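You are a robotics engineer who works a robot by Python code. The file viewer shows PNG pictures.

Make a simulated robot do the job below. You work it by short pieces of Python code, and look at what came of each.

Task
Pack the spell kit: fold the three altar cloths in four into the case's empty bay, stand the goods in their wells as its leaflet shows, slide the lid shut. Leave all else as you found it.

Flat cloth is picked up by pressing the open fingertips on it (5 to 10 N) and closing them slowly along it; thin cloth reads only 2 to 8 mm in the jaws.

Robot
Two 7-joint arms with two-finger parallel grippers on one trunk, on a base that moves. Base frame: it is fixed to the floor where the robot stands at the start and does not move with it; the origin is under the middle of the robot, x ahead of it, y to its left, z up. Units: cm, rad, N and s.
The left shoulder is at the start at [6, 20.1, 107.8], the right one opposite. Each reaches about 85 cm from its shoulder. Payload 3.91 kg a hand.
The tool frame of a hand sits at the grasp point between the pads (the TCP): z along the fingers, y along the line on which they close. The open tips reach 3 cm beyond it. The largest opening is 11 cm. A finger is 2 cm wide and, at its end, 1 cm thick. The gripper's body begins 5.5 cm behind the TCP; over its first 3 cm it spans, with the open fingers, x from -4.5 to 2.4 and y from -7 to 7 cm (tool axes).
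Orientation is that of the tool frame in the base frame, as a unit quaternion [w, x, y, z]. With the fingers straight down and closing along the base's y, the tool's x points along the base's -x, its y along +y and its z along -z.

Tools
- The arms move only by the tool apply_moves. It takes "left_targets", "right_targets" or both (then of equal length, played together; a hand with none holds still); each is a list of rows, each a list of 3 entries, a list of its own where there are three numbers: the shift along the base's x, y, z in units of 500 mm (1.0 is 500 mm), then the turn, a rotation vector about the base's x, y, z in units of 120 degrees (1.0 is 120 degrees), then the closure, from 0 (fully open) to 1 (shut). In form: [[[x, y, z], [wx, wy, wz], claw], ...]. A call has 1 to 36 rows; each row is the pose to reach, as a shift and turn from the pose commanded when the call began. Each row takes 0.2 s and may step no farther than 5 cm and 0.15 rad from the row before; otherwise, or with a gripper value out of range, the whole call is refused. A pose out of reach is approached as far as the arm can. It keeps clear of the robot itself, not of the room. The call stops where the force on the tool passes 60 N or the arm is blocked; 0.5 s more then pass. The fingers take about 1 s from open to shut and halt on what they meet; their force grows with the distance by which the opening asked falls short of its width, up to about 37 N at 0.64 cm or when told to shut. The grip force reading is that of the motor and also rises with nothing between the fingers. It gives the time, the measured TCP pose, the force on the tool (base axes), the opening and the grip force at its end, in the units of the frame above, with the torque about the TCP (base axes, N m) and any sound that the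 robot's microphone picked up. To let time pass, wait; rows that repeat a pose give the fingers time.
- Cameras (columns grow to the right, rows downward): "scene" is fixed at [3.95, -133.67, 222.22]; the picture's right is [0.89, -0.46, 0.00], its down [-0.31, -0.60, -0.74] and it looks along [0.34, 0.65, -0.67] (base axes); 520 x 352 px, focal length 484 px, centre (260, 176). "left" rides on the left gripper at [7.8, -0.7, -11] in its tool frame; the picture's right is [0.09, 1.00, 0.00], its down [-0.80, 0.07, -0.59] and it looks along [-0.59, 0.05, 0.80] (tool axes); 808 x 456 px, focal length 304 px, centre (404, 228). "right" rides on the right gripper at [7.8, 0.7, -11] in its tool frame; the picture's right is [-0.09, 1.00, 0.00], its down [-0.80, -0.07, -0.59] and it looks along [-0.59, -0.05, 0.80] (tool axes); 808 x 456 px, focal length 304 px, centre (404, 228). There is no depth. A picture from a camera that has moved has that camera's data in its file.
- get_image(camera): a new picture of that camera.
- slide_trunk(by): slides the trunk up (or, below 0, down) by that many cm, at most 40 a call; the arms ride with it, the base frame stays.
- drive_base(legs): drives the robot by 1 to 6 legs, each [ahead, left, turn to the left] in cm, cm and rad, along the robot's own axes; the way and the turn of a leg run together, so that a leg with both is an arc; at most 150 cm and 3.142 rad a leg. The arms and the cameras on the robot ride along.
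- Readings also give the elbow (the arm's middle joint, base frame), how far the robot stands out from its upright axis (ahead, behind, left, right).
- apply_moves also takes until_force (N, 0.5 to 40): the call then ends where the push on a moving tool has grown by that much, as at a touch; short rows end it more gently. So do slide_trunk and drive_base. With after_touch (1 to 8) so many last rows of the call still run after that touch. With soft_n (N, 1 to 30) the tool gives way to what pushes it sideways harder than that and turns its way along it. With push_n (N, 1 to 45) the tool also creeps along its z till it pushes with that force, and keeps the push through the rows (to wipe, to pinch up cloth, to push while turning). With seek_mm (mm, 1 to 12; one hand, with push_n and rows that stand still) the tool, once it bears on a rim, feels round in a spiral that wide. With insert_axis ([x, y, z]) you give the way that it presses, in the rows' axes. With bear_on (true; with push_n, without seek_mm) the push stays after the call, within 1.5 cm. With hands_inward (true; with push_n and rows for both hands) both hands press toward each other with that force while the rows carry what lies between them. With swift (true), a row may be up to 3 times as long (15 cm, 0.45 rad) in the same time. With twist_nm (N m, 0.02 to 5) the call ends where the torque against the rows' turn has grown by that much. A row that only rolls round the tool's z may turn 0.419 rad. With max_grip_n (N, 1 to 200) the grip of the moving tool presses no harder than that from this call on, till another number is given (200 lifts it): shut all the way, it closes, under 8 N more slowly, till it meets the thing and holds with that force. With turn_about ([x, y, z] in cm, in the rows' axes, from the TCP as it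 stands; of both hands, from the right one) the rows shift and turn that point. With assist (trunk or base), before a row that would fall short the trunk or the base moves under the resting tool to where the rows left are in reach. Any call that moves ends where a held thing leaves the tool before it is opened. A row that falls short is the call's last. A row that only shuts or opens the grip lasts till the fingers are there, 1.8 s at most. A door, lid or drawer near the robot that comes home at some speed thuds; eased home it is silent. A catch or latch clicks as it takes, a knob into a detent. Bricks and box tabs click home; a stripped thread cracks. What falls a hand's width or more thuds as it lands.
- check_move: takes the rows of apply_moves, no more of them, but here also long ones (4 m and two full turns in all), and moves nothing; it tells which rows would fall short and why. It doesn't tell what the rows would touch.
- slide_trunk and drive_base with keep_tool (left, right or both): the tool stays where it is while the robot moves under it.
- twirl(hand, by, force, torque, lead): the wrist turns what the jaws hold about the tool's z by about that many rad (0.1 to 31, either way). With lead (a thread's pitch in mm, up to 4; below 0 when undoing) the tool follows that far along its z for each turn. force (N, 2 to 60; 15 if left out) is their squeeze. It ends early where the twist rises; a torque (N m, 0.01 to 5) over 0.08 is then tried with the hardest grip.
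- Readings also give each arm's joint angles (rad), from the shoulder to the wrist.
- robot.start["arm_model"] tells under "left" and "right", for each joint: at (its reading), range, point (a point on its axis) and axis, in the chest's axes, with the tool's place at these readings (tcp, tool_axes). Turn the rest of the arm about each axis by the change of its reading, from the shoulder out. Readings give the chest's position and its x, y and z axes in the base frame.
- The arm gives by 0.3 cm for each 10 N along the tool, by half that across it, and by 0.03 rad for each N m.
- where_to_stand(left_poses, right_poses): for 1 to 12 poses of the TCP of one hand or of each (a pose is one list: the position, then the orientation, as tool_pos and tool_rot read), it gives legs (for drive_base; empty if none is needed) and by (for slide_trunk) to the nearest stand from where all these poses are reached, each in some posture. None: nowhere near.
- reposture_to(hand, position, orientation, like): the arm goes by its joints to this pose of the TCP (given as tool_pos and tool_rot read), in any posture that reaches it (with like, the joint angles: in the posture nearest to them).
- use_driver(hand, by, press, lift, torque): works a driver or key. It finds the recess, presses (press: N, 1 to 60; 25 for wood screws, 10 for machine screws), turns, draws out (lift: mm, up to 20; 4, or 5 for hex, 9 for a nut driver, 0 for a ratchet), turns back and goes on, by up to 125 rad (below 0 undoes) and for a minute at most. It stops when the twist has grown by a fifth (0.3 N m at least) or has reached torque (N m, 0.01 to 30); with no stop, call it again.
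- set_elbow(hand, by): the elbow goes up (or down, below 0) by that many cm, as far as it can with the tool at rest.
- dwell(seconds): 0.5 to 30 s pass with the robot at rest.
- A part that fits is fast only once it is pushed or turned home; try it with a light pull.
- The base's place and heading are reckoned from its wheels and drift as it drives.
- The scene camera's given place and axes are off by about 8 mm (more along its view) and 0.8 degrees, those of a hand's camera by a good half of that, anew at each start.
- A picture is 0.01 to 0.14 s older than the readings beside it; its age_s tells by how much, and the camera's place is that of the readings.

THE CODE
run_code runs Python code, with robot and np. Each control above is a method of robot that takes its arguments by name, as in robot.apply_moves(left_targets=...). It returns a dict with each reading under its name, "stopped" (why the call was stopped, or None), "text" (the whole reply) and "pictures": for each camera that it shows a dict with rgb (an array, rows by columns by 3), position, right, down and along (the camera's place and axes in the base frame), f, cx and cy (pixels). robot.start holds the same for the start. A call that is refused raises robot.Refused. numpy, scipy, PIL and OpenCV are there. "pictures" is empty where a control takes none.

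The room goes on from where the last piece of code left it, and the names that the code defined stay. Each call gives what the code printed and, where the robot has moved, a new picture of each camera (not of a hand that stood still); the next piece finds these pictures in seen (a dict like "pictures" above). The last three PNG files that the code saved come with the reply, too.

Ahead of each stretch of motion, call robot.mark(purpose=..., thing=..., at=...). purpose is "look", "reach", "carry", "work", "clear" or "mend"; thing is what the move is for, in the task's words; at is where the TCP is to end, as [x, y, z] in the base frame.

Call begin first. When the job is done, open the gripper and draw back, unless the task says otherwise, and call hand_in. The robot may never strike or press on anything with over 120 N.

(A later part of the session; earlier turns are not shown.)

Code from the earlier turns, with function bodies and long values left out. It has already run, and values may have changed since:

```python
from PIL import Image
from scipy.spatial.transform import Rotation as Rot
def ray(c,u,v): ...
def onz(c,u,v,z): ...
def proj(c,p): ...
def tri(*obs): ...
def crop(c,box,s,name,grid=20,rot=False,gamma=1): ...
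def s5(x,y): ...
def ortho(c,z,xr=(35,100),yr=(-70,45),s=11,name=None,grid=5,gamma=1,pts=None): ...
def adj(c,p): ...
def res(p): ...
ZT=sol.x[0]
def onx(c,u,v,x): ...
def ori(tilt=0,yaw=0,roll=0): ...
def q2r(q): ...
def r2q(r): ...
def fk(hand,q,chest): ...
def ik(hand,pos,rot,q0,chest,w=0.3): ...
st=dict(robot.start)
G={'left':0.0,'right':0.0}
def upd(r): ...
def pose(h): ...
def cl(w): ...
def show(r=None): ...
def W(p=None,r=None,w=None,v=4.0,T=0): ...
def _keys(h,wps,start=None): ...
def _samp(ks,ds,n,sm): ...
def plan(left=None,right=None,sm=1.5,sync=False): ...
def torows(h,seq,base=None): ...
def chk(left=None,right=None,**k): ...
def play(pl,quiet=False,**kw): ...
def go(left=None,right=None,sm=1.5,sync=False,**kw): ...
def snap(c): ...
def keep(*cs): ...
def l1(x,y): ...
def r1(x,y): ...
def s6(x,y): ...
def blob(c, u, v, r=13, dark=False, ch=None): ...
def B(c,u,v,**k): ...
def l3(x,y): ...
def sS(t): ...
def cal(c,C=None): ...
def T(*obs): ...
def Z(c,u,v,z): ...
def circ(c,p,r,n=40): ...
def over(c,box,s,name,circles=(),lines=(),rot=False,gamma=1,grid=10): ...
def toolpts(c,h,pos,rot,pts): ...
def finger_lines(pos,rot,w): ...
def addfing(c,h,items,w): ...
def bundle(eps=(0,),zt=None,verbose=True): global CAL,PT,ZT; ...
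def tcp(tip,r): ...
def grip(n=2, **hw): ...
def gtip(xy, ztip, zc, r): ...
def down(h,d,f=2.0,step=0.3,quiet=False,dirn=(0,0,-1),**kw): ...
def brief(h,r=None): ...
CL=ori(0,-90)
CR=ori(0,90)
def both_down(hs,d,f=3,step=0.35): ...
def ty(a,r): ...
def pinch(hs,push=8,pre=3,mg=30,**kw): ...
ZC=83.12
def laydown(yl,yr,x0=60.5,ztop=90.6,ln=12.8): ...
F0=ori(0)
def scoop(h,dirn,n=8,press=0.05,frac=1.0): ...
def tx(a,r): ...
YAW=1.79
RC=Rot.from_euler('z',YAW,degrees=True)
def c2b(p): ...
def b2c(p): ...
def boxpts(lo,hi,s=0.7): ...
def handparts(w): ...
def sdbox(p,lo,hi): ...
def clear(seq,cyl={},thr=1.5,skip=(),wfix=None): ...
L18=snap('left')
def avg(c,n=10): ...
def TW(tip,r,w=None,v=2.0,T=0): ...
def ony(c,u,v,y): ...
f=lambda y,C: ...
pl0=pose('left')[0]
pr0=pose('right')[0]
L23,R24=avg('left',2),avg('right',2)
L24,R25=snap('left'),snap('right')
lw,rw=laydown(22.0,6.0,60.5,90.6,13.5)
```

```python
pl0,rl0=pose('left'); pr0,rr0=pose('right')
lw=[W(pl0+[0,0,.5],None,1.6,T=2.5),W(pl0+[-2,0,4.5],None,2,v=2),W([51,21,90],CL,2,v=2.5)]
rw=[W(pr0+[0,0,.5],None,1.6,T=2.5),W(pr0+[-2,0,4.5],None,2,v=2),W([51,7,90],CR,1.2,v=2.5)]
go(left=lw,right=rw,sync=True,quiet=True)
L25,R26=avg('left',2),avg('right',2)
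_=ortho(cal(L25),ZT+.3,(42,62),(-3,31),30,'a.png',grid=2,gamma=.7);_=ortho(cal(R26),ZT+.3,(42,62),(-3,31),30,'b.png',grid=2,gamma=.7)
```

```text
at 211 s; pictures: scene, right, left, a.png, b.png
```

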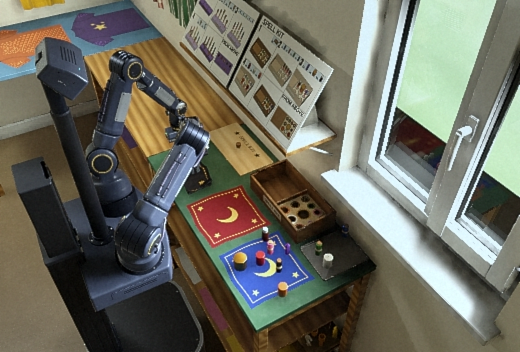

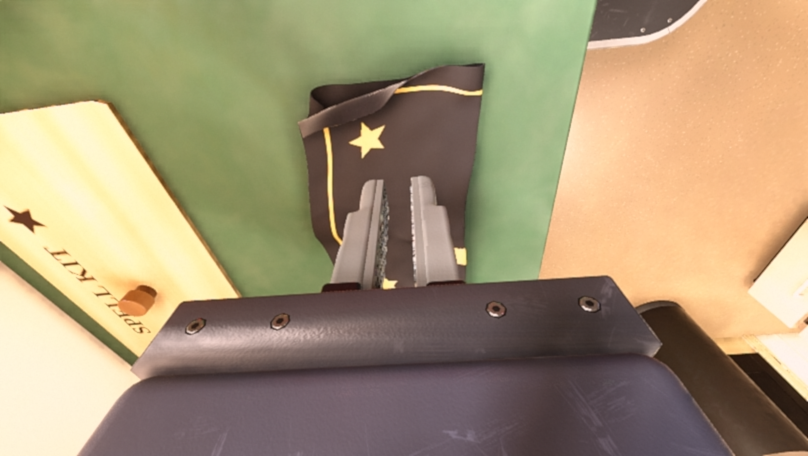

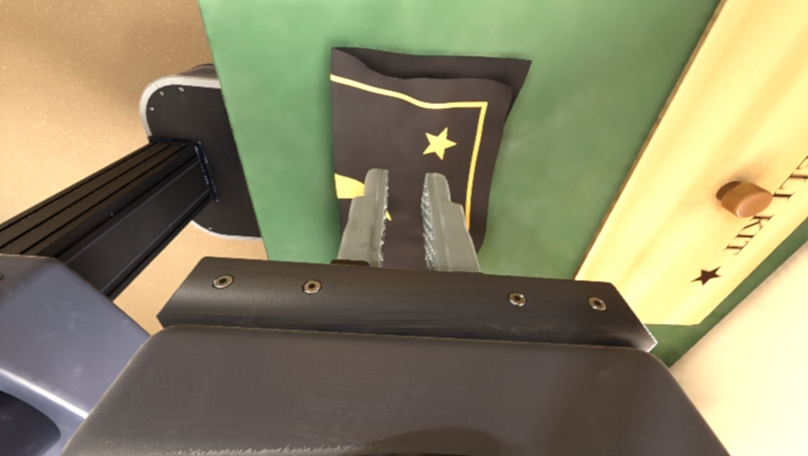

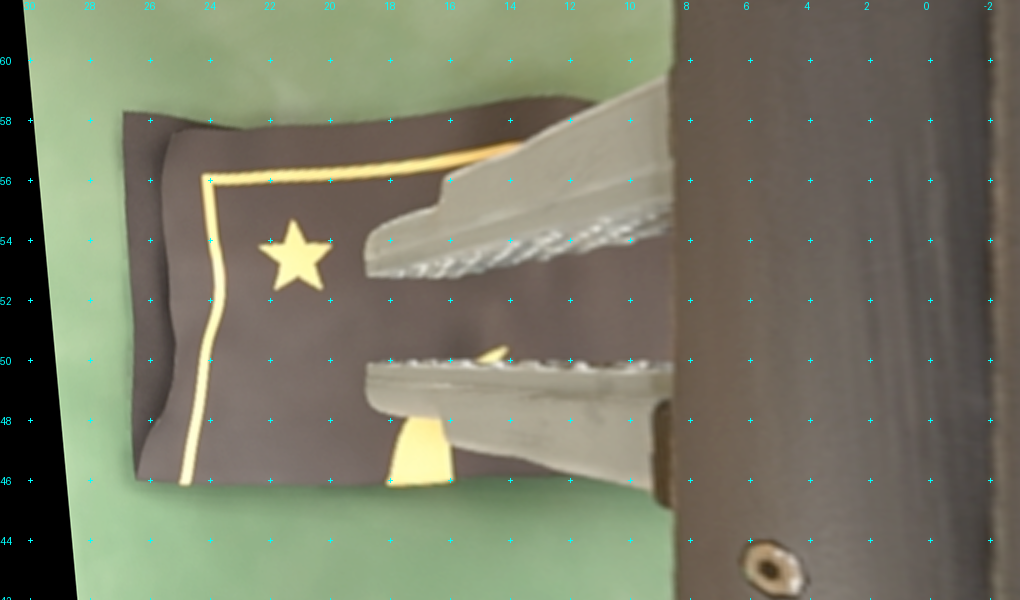

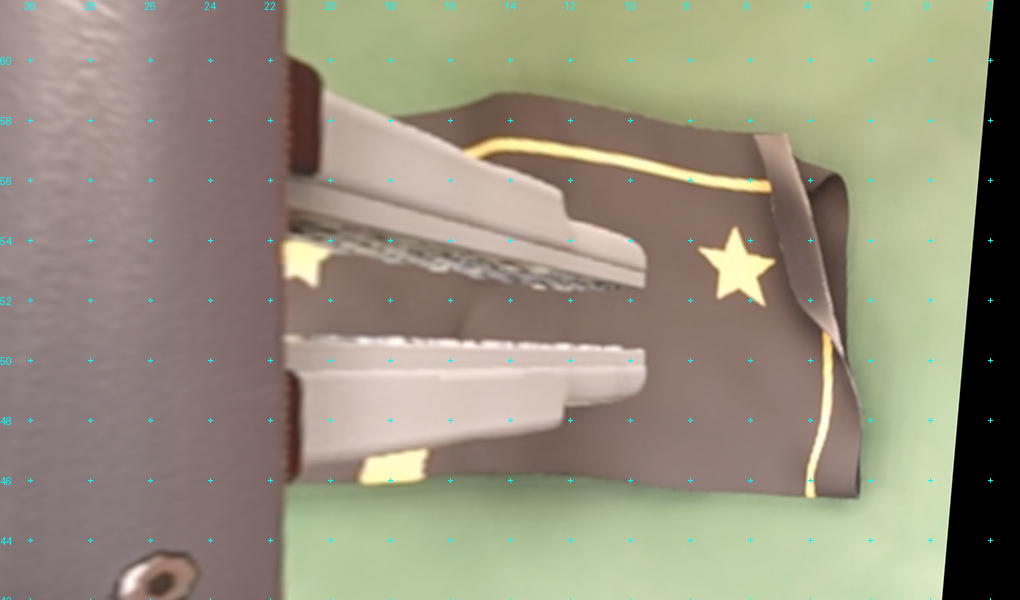

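```python
robot.mark(purpose='mend',thing="smooth the black altar cloth's curled corner",at=[55,0,ZC+.25])
lw=[W([52,25,88],F0,5.0),W([52,25,ZC-.1],v=2)]
rw=[W([55,8.5,87],CR,1.6,v=1),W([55,8.3,ZC+.3],v=1)]
go(left=lw,right=rw,quiet=True); brief('left'); brief('right')
go(right=[W([55.3,2,ZC+.15],v=1.2),W([55.3,0,ZC+.15],v=1.2),W([54,-1,88],v=2.5)],quiet=True); brief('right')
R27=avg('right',2);_=ortho(cal(R27),ZT+.3,(42,62),(-3,31),30,'b.png',grid=2,gamma=.7)
```

```text
left t 215.1 [51.98 25.03 83.11] F [-1.3, -1.3, 4.0] w 4.84 gf 0.1 | None
right t 215.1 [55.1   8.27 83.53] F [0.1, 0.0, -0.4] w 1.55 gf 0.0 | None
right t 217.7 [53.97 -1.03 87.98] F [0.3, 0.1, -0.5] w 1.55 gf 0.1 | None
at 218 s; pictures: scene, right, left, b.png
```

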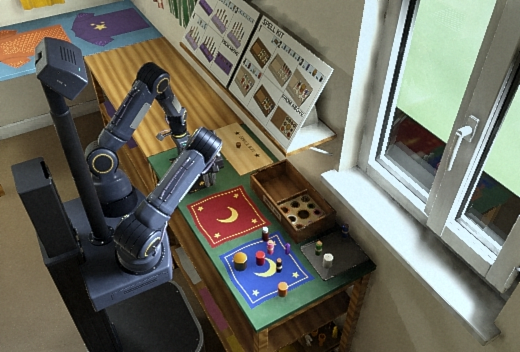

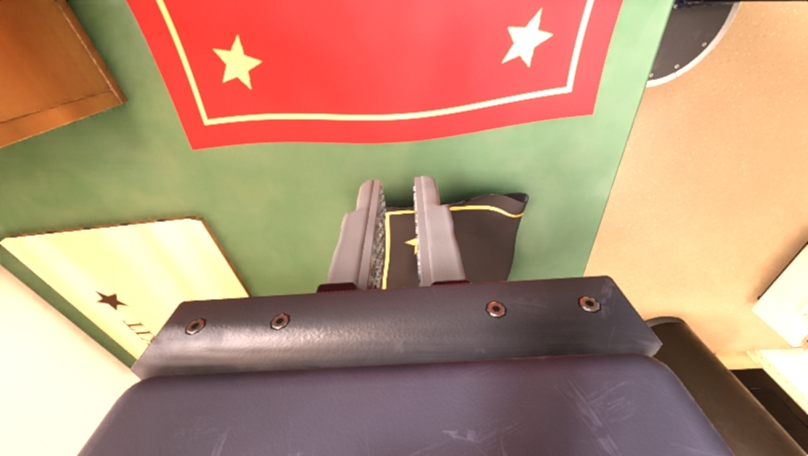

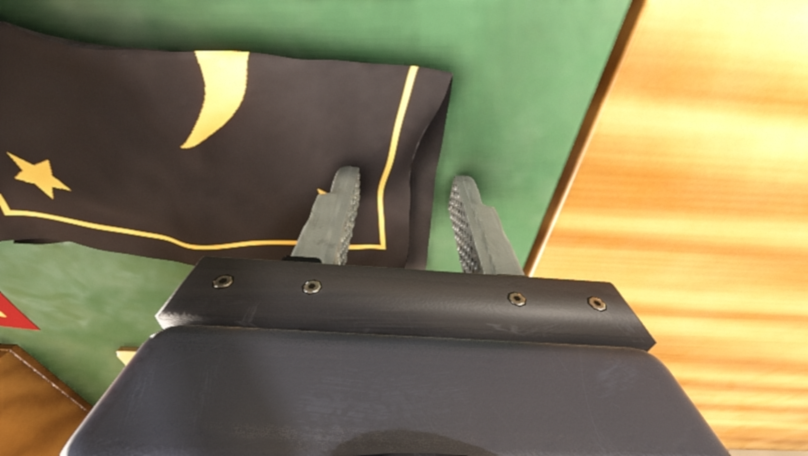

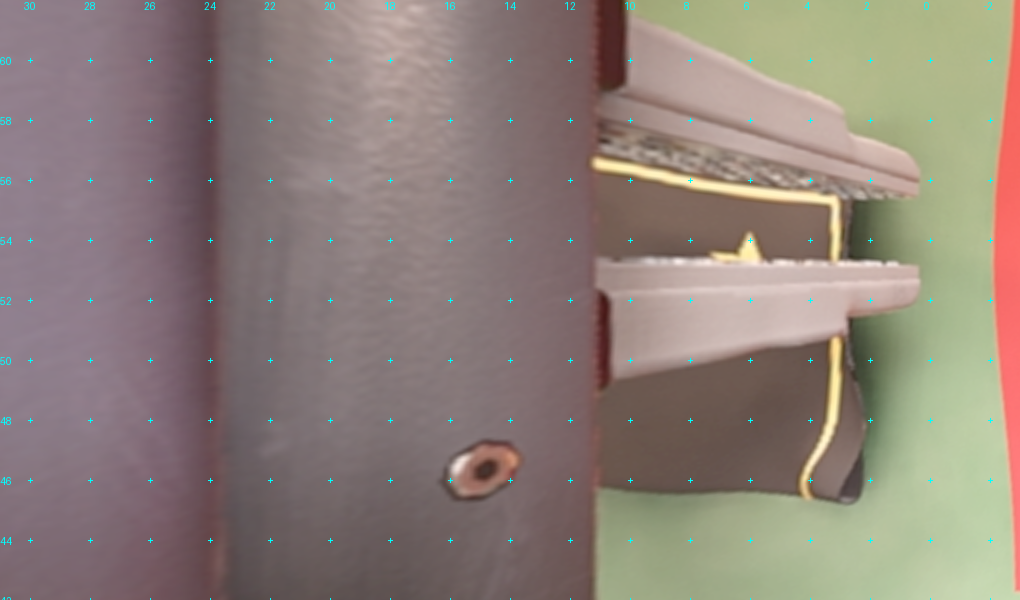

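```python
robot.mark(purpose='clear',thing='the black altar cloth',at=[50,-36,97])
go(right=[W([52,-10,94],None,3),W([50,-36,97],CR,4.3)],quiet=True)
robot.mark(purpose='mend',thing='fold the black altar cloth in four again',at=[52,3.3,84.2])
r=scoop('left',(0,-1,0)); brief('left')
def flip(h,x,y0,y1,base,sgn=-1):
    # carry the pinched end from y0 over to y1
    L_=y1-y0; a=-sgn
    pts=[(0,80.5,0,2),(.08,83,0,0),(.3,86,8,0),(.54,86.5,15,0),(.8,84.8,25,0),(1,81.8,35,0)]
    return [TW([x,y0+L_*s,z],tx(a*an,base),v=1.5,T=T) for s,z,an,T in pts]
go(left=flip('left',52,22.7,5.0,F0),quiet=True); brief('left')
L26=snap('left');crop(L26,(200,20,600,290),3,'a.png',grid=0,gamma=.8)
```

```text
left t 223.6 [52.05 22.94 83.12] F [0.6, 2.1, 2.0] w 0.22 gf 37.0 | None
left t 228.6 [51.95  3.12 84.05] F [1.1, -1.4, -4.6] w 0.22 gf 36.8 | None
at 229 s; pictures: scene, right, left, a.png
```

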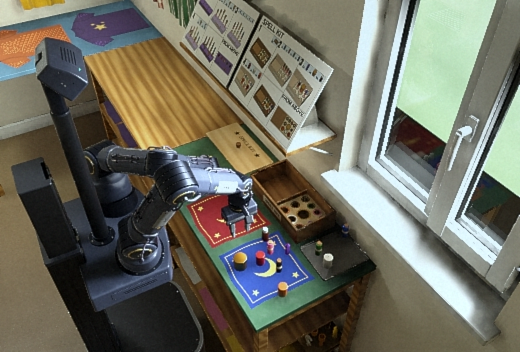

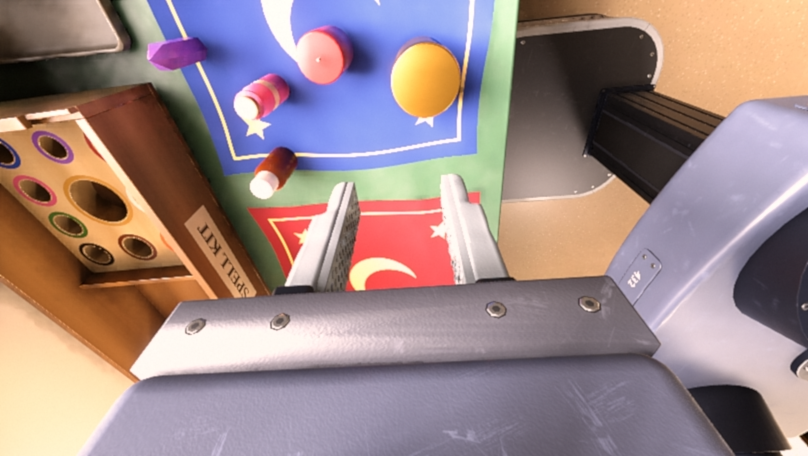

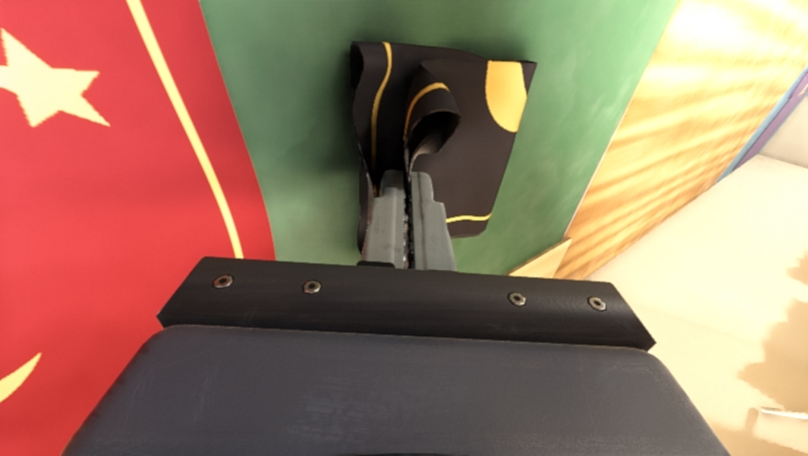

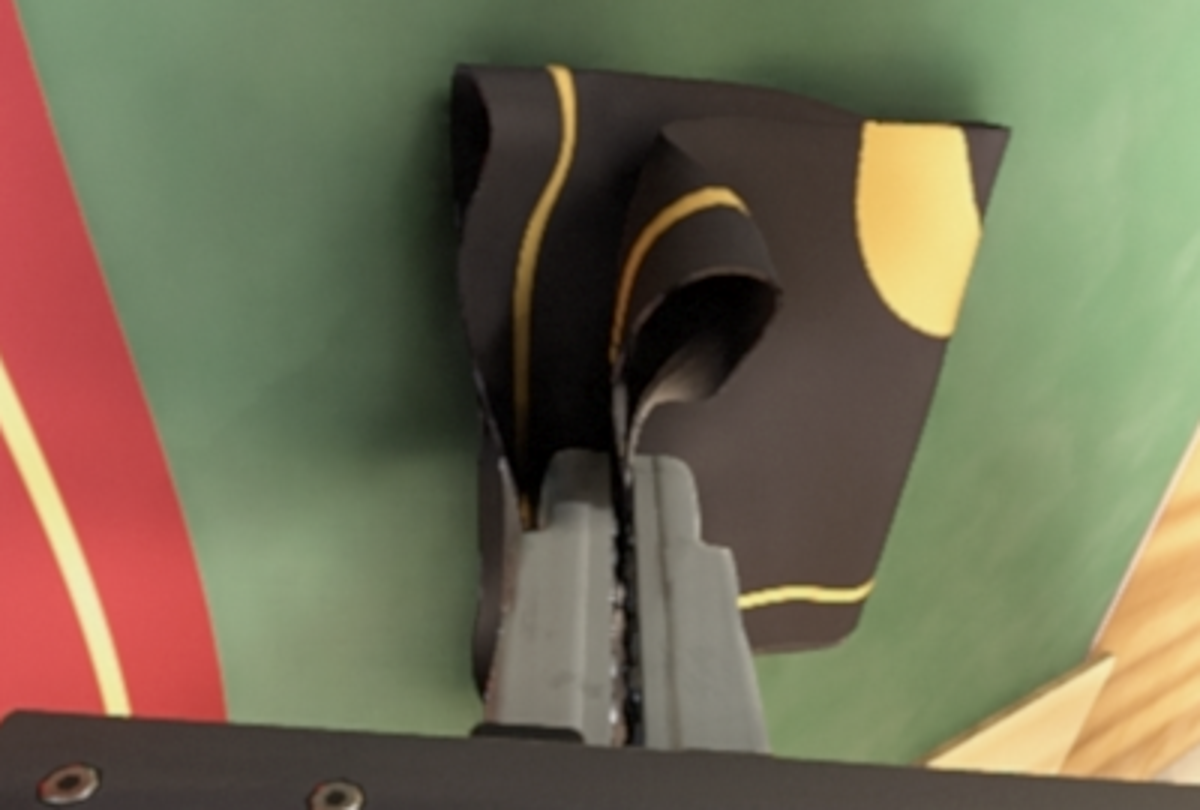

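```python
p,r_=pose('left')
go(left=[W(p+[0,-.2,.2],None,1.5,T=2.5),W(p+[0,-4.5,.3],None,1.8,v=1.2),W(p+[0,-4.5,4.5],v=2.5),W([50.5,11,90],F0,5)],quiet=True)
L27=avg('left',2);_=ortho(cal(L27),ZT+.8,(42,64),(-4,22),35,'a.png',grid=2,gamma=.7)
```

```text
at 234 s; pictures: scene, left, a.png
```

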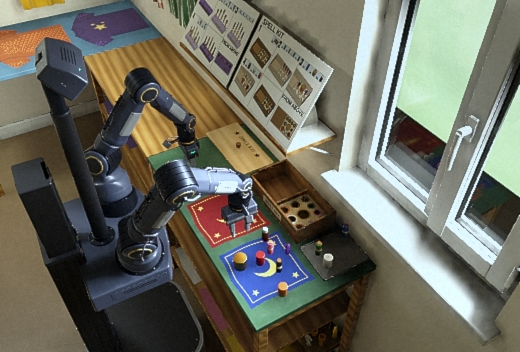

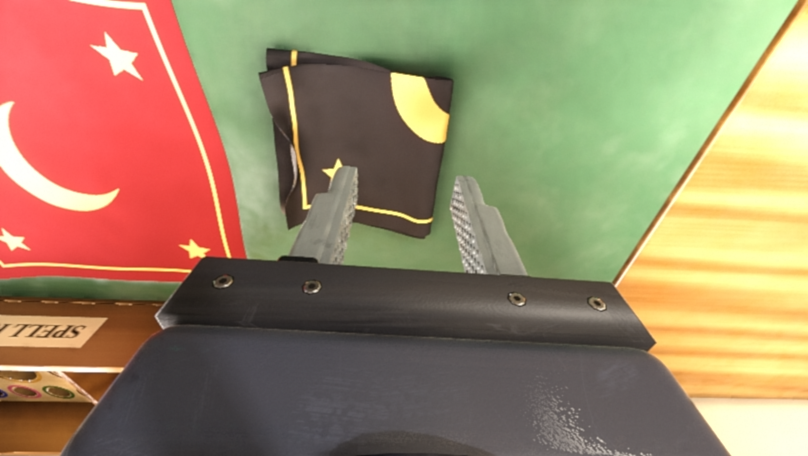

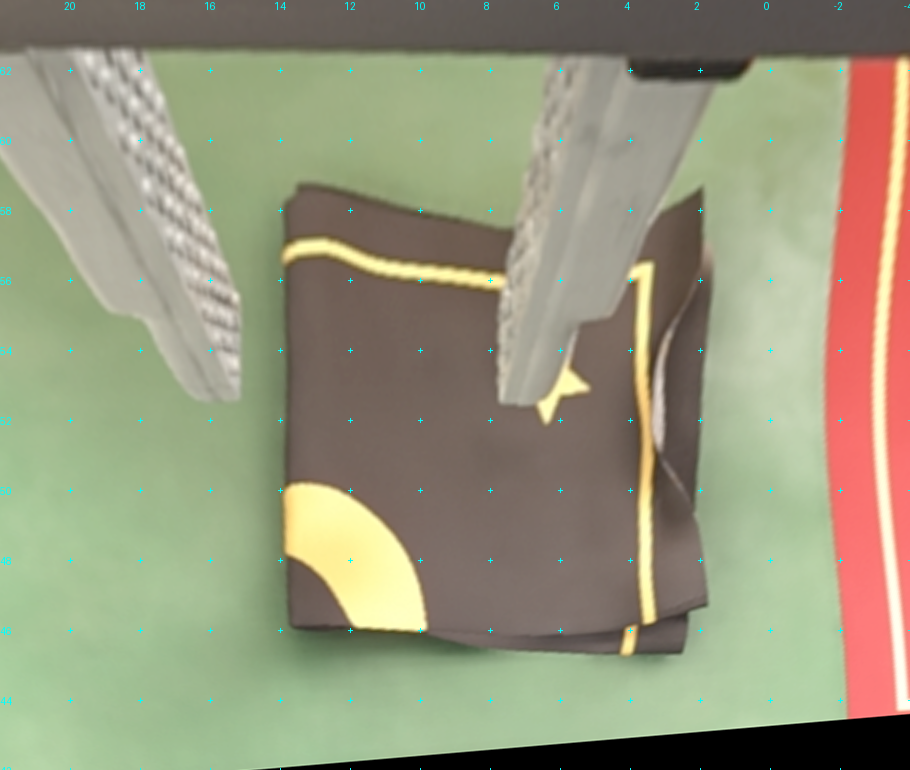

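```python
Lb=dict(L18); Lb['position']=np.array(L18['position'])+[-0.1,1.88,-0.01]
print('corner before',Z(Lb,65,98,81),'after',Z(L18,113,92,81))
print('star before',Z(Lb,298,175,80.8),'after',Z(L18,331,184,80.8))
print('crease near before',Z(Lb,447,130,81),'after',Z(L18,451,132,81))
print('moon edge before',Z(Lb,320,100,81),'after',Z(L18,346,108,81))
crop(L18,(300,80,520,260),5,'a.png',grid=0,gamma=.5)
```

```text
corner before [46.04  2.94 81.  ] after [45.53  2.79 81.  ]
star before [52.46  7.77 80.8 ] after [53.81  7.36 80.8 ]
crease near before [45.61 13.75 81.  ] after [45.83 12.02 81.  ]
moon edge before [44.68 10.18 81.  ] after [45.07  8.94 81.  ]
at 234 s; pictures: a.png
```

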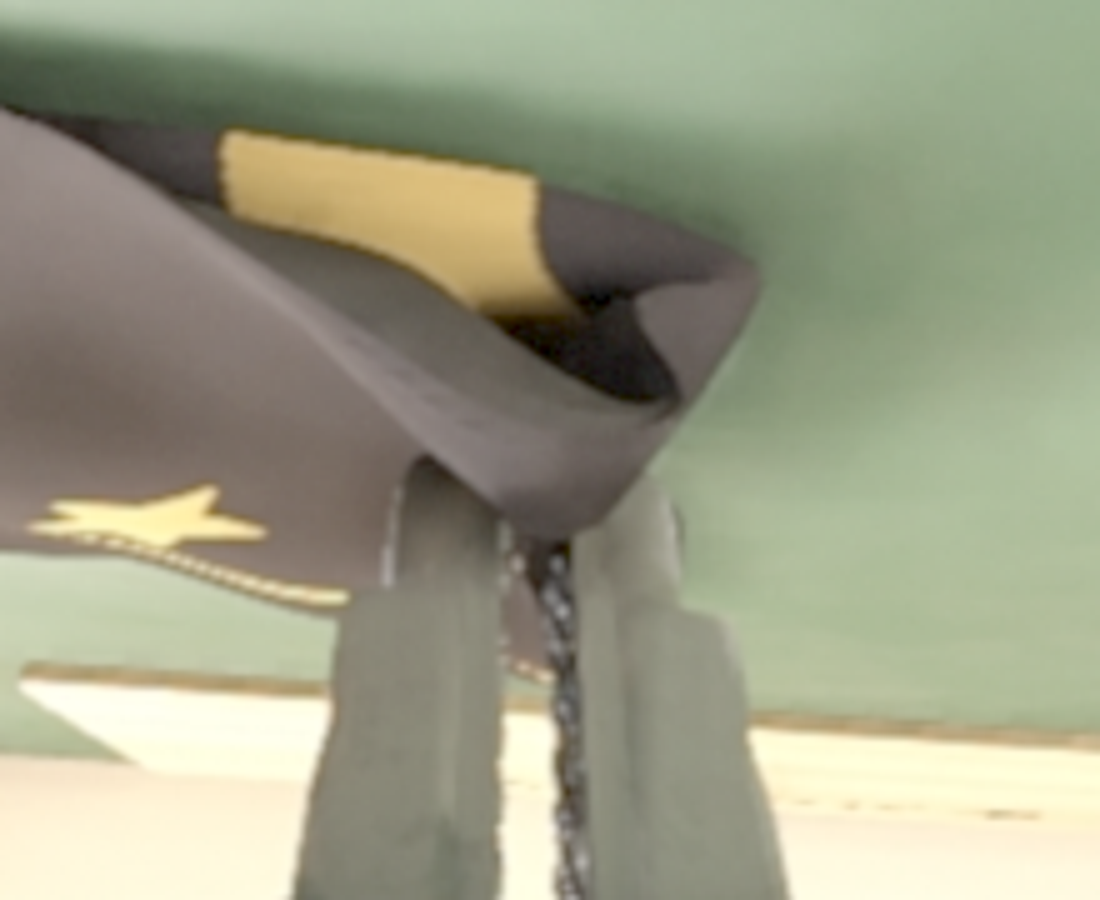

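```python
robot.mark(purpose='reach',thing='the crease of the folded black altar cloth',at=[51.9,13.05,ZC])
Fp=tx(-1,F0)
go(left=[W([51.9,13.1,87],Fp,3.5,v=2),W([51.9,13.1,84.2],v=1.5)],quiet=True)
r=down('left',1.5,3,quiet=True); brief('left')
L28=snap('left')
robot.mark(purpose='work',thing='pinch the crease of the folded black altar cloth',at=[51.9,11.5,ZC])
def scoop(h,dirn,n=6,press=0.05,frac=1.0):
    p,r=pose(h); w=st[h+'_width']; d=np.array(dirn,float)*frac*(w-0.3)/2; dz=np.array([0,0,-press])
    seq=[(p+dz,r,G[h])]*2+[(p+d*np.clip((i-0.5)/n,0,1)+dz+np.array([0.012*(i%2),0,0]),r,cl(w*max(0,1-(i+1)/n))) for i in range(n+2)]
    return play({h:seq},max_grip_n=200,quiet=True)
r=scoop('left',(0,-1,0),press=.22); brief('left')
L29=avg('left',2)
Image.fromarray(np.hstack([L28['rgb'][40:290,230:530],L29['rgb'][40:290,230:530]])).resize((1500,625),Image.BICUBIC).point(lambda v:int(255*(v/255)**.6)).save('a.png')
```

```text
left t 236.8 [51.87 13.13 83.2 ] F [-0.2, 0.0, 0.5] w 3.41 gf 0.8 | stopped in row 5 (left hand): the force on the tool changed by as much as was asked; the commanded pose now lies on the row's line, as far along as the tool got
left t 239.4 [51.9  11.8  83.17] F [0.5, 5.5, 7.6] w 0.87 gf 36.5 | None
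at 239 s; pictures: scene, left, a.png
```

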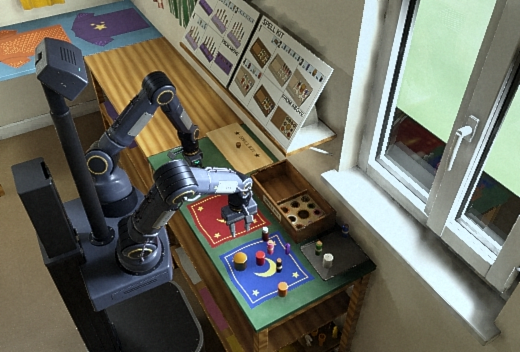

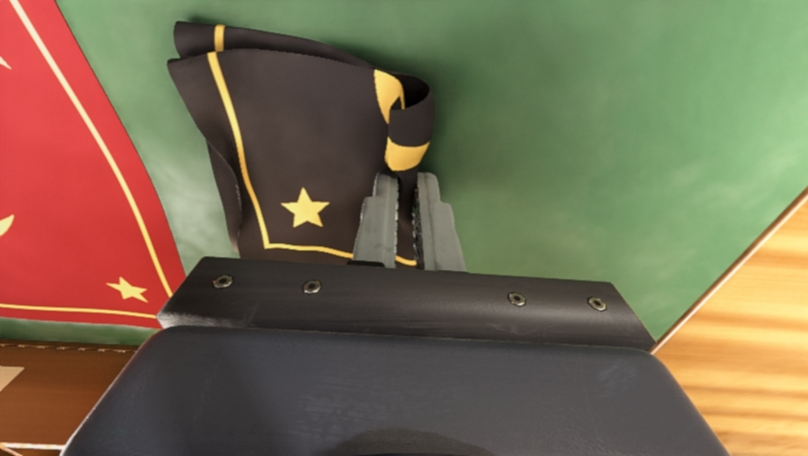

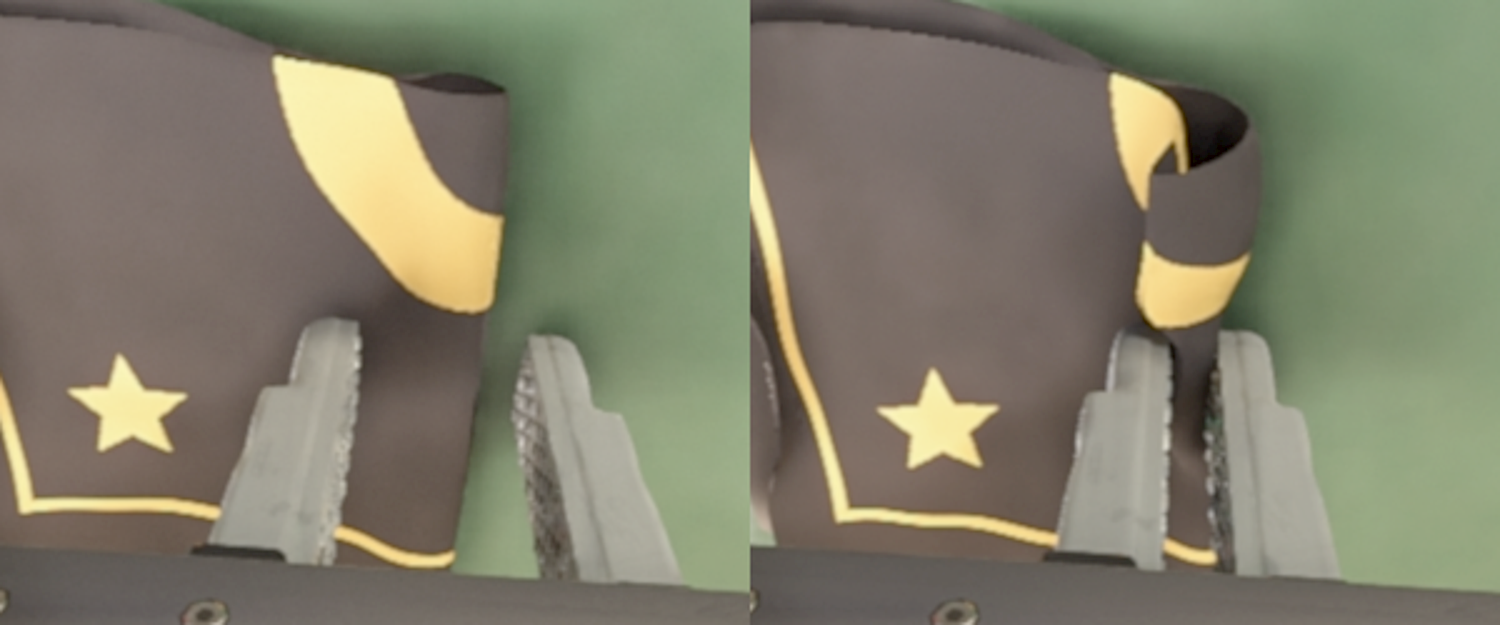

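```python
CLc=ori(0,-90+YAW)
def tyc(a,r): return Rot.from_rotvec(RC.apply([0,-np.radians(a),0]))*r
p,_=pose('left')
lift=[W(p+[0,0,.5],T=1.5),TW([52,9,86.5],F0,v=1.8),TW([53,5,93],F0,v=2),TW([58,-6,98.5],ori(0,-50),v=2.2),TW([64,-14.3,99],tyc(18,CLc),v=2.2)]
def bay(h,base,zf=80.8,hang=10.3):
    yb=lambda x:-14.3+(x-78.6)*0.031
    enter=[TW([69.5,yb(69.5),88.3+hang],tyc(32,base)),TW([74.2,yb(74),88+hang],tyc(39,base)),TW([73.8,yb(74),zf+hang+1.5],tyc(31,base))]
    lay=[TW([73.6,yb(74),zf+hang+.3],tyc(29,base),v=1.3),TW([76,yb(76),zf+hang*.76],tyc(28,base),v=1.3),TW([79.7,yb(80),zf+hang*.42],tyc(24,base),v=1.3),TW([83,yb(83),zf+1.9],tyc(17,base),v=1.3)]
    return enter,lay
enter,lay=bay('left',CLc)
print(clear(plan(left=lift+enter+lay)['left'],thr=2.5,skip=('table',))); chk(left=lift+enter+lay)
```

```text
{('body', 'shelf'): (1.83, 24), ('body', 'front'): (2.42, 37), ('fing', 'floor'): (1.71, 40), ('body', 'wall'): (2.23, 40)}
41 rows: every row is in reach
at 239 s; pictures: scene
```

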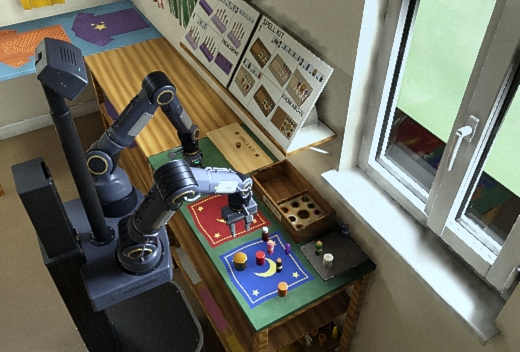

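```python
robot.mark(purpose='carry',thing="the folded black altar cloth into the case's bay",at=list(lay[-1]['p']))
go(left=lift)
Sx=avg('scene',6); p,r_=pose('left'); tip=p+r_.apply([0,0,3])
over(Sx,(200,120,290,210),10,'a.png',lines=[[tip+[0,-6,-k],tip+[0,6,-k]] for k in(10,)],grid=0,gamma=.6)
Lx=avg('left',2); crop(Lx,(280,20,540,240),4,'b.png',grid=0,gamma=.55)
```

```text
t 244.5 stopped: None
  left [ 63.   -14.68 101.58] z [ 0.31  0.01 -0.95] y [0.95 0.03 0.31] F [0.3, 1.6, 2.9] w 0.84 gf 35.1 q [-1.02  0.87 -0.71  1.52  0.08  0.79 -1.11] elb [30.5, -5.8, 135.9]
  right [ 49.98 -36.01  96.98] z [ 0.    0.01 -1.  ] y [-1.  0. -0.] F [0.1, 0.0, -0.2] w 4.28 gf 0.1 q [ 0.24  0.33  0.3   2.04 -0.58  0.89 -1.13] elb [27.6, -46.3, 137.1]
  > left joints allow a turn about the tool's z of: [2.443, -4.712]
  > robot x, y, heading: [11.27, -13.14, 0.006]
  > chest position: [11.21, -12.87, 107.86]
  > stops so far: 1
at 245 s; pictures: scene, left, a.png, b.png
```

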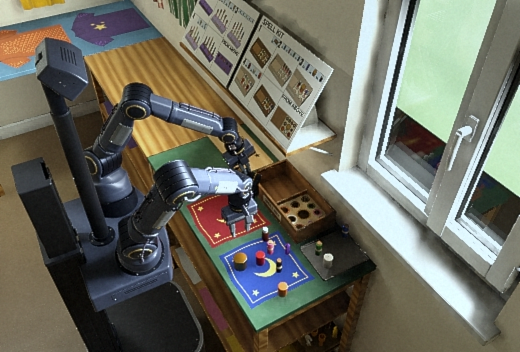

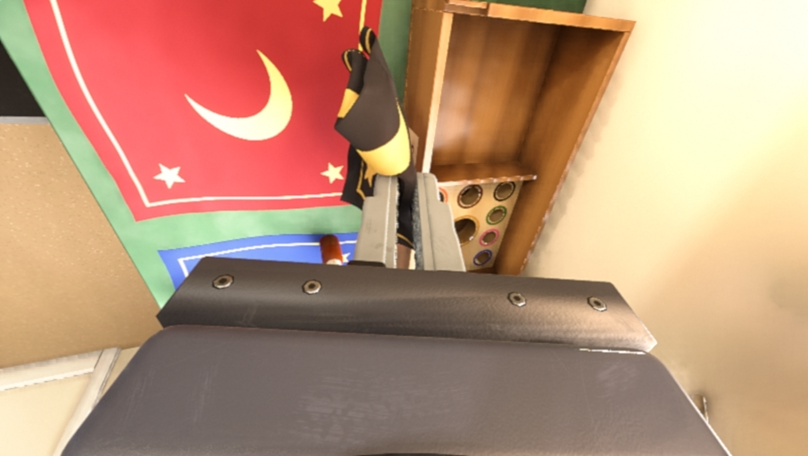

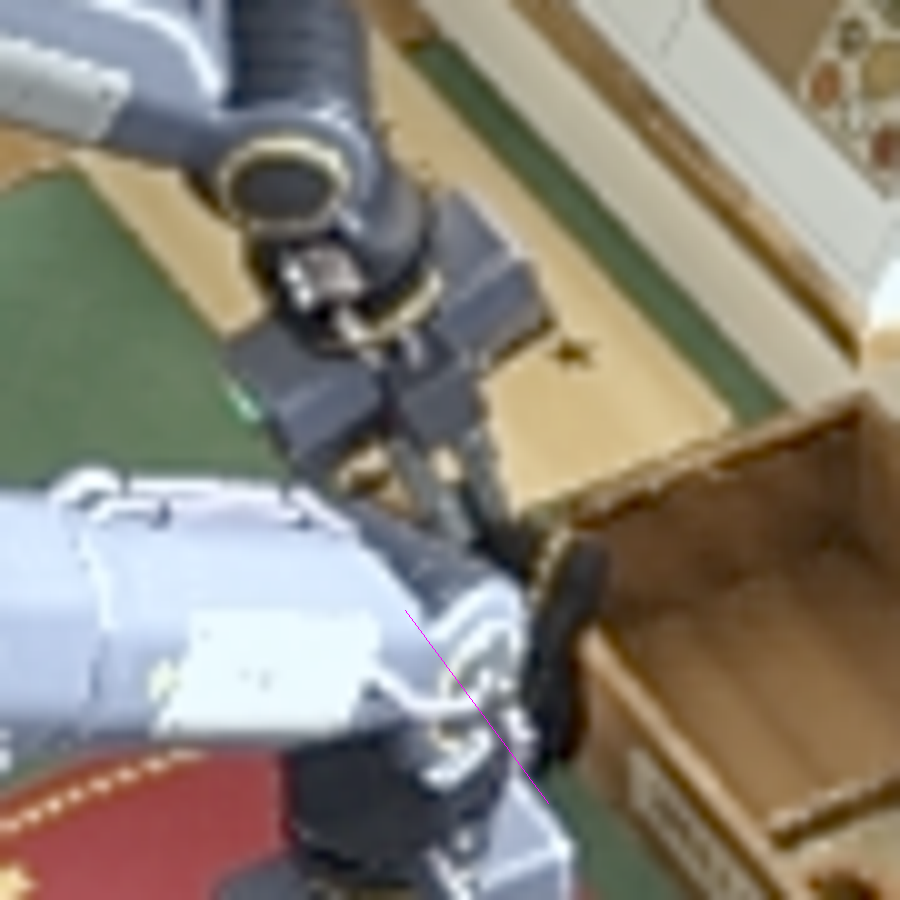

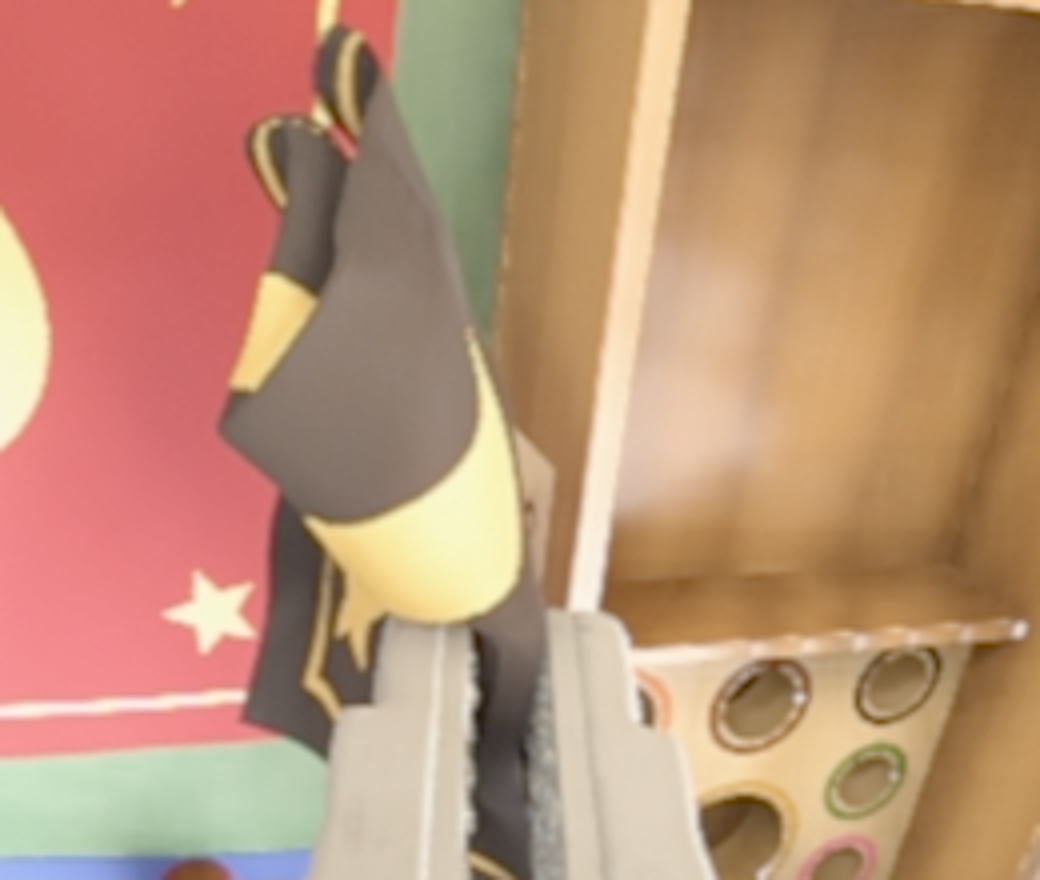

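```python
go(left=enter)
Sx=avg('scene',6); p,r_=pose('left'); tip=p+r_.apply([0,0,3])
over(Sx,(220,130,310,220),10,'a.png',lines=[[tip+[0,-6,-k],tip+[0,6,-k]] for k in(10,)],grid=0,gamma=.6)
Lx=avg('left',2); crop(Lx,(240,0,540,240),4,'b.png',grid=0,gamma=.55)
```

```text
t 248.8 stopped: None
  left [ 72.34 -14.44  95.23] z [ 0.51  0.01 -0.86] y [0.86 0.02 0.51] F [0.5, 1.2, 2.1] w 0.84 gf 34.9 q [-0.87  1.09 -0.7   1.39  0.07  0.47 -1.1 ] elb [36.4, -8.8, 130.4]
  right [ 49.99 -36.02  96.98] z [ 0.    0.01 -1.  ] y [-1.  0. -0.] F [0.0, -0.2, -0.1] w 4.28 gf 0.0 q [ 0.24  0.33  0.3   2.04 -0.58  0.89 -1.13] elb [27.6, -46.3, 137.1]
  > left joints allow a turn about the tool's z of: [2.618, -4.712]
  > robot x, y, heading: [11.27, -13.14, 0.006]
  > chest position: [11.24, -12.87, 107.86]
  > stops so far: 1
at 249 s; pictures: scene, left, a.png, b.png
```

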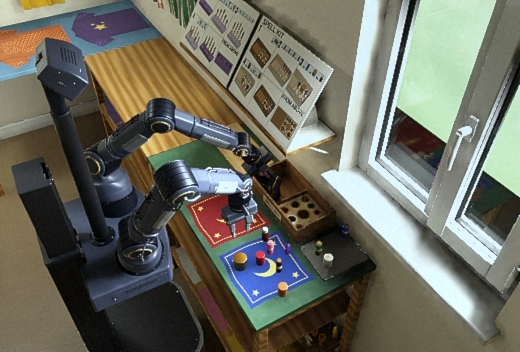

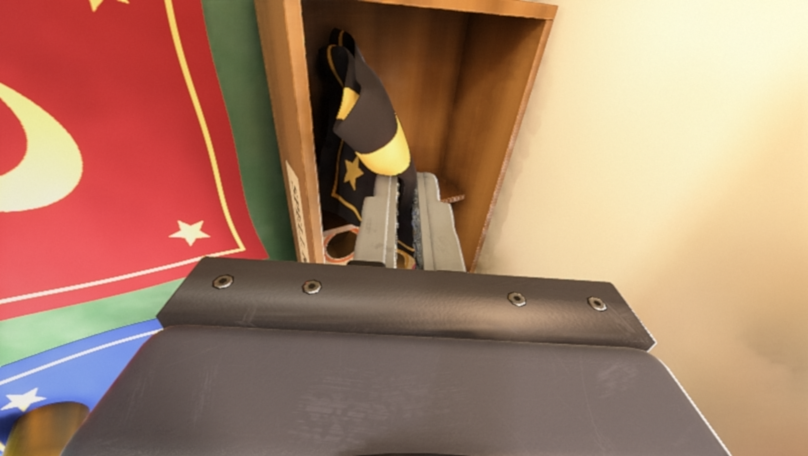

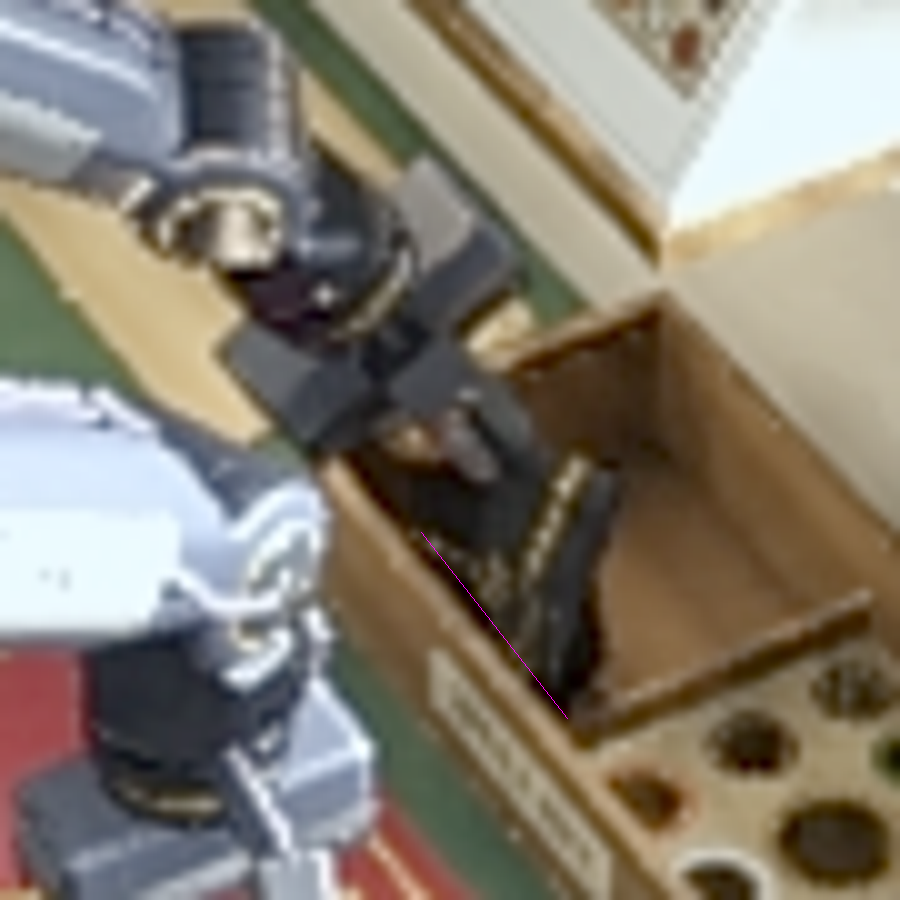

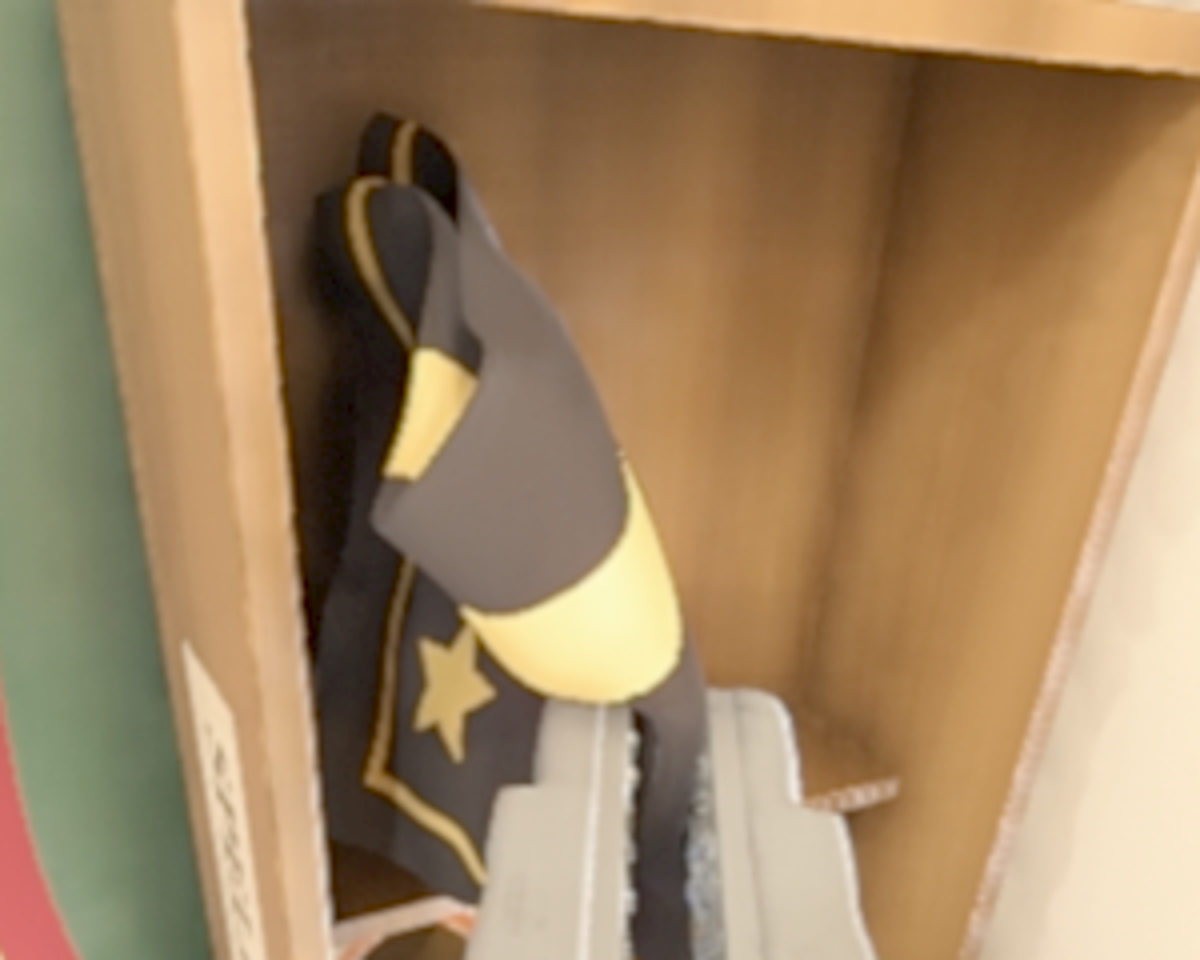

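```python
def bay(h,base,zf=80.8,hang=10.3):
    yb=lambda x:-14.3+(x-78.6)*0.031
    enter=[TW([69.5,yb(69.5),88.3+hang],tyc(32,base)),TW([74.2,yb(74),88+hang],tyc(39,base)),TW([73.4,yb(74),zf+hang+1.5],tyc(31,base))]
    lay=[TW([73.2,yb(74),zf+hang+.5],tyc(29,base),v=1.3),TW([76,yb(76),zf+hang*.8],tyc(28,base),v=1.3),TW([80,yb(80),zf+hang*.46],tyc(24,base),v=1.3),TW([83.5,yb(83),zf+1.9],tyc(18,base),v=1.3)]
    return enter,lay
enter,lay=bay('left',CLc)
print(clear(plan(left=lay)['left'],thr=2.5,skip=('table',))); chk(left=lay)
go(left=lay)
Lx=avg('left',2); crop(Lx,(100,0,560,290),2.8,'b.png',grid=0,gamma=.55)
```

```text
{('fing', 'back'): (2.09, 13), ('fing', 'floor'): (1.69, 13), ('body', 'wall'): (1.91, 13)}
14 rows: every row is in reach
t 252.2 stopped: None
  left [ 82.61 -14.13  85.56] z [ 0.31  0.01 -0.95] y [0.95 0.04 0.31] F [0.4, 1.5, 2.7] w 0.84 gf 34.4 q [-0.44  1.52 -0.54  0.51  0.1   0.98 -1.18] elb [47.5, -5.6, 114.4]
  right [ 49.97 -36.02  96.98] z [ 0.01  0.01 -1.  ] y [-1.    0.   -0.01] F [-0.1, 0.0, -0.3] w 4.28 gf 0.0 q [ 0.24  0.32  0.3   2.04 -0.58  0.89 -1.13] elb [27.5, -46.3, 137.1]
  > left joints allow a turn about the tool's z of: [1.92, -4.363]
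  > robot x, y, heading: [11.27, -13.14, 0.006]
  > chest position: [11.27, -12.87, 107.86]
  > stops so far: 1
at 252 s; pictures: scene, left, b.png
```

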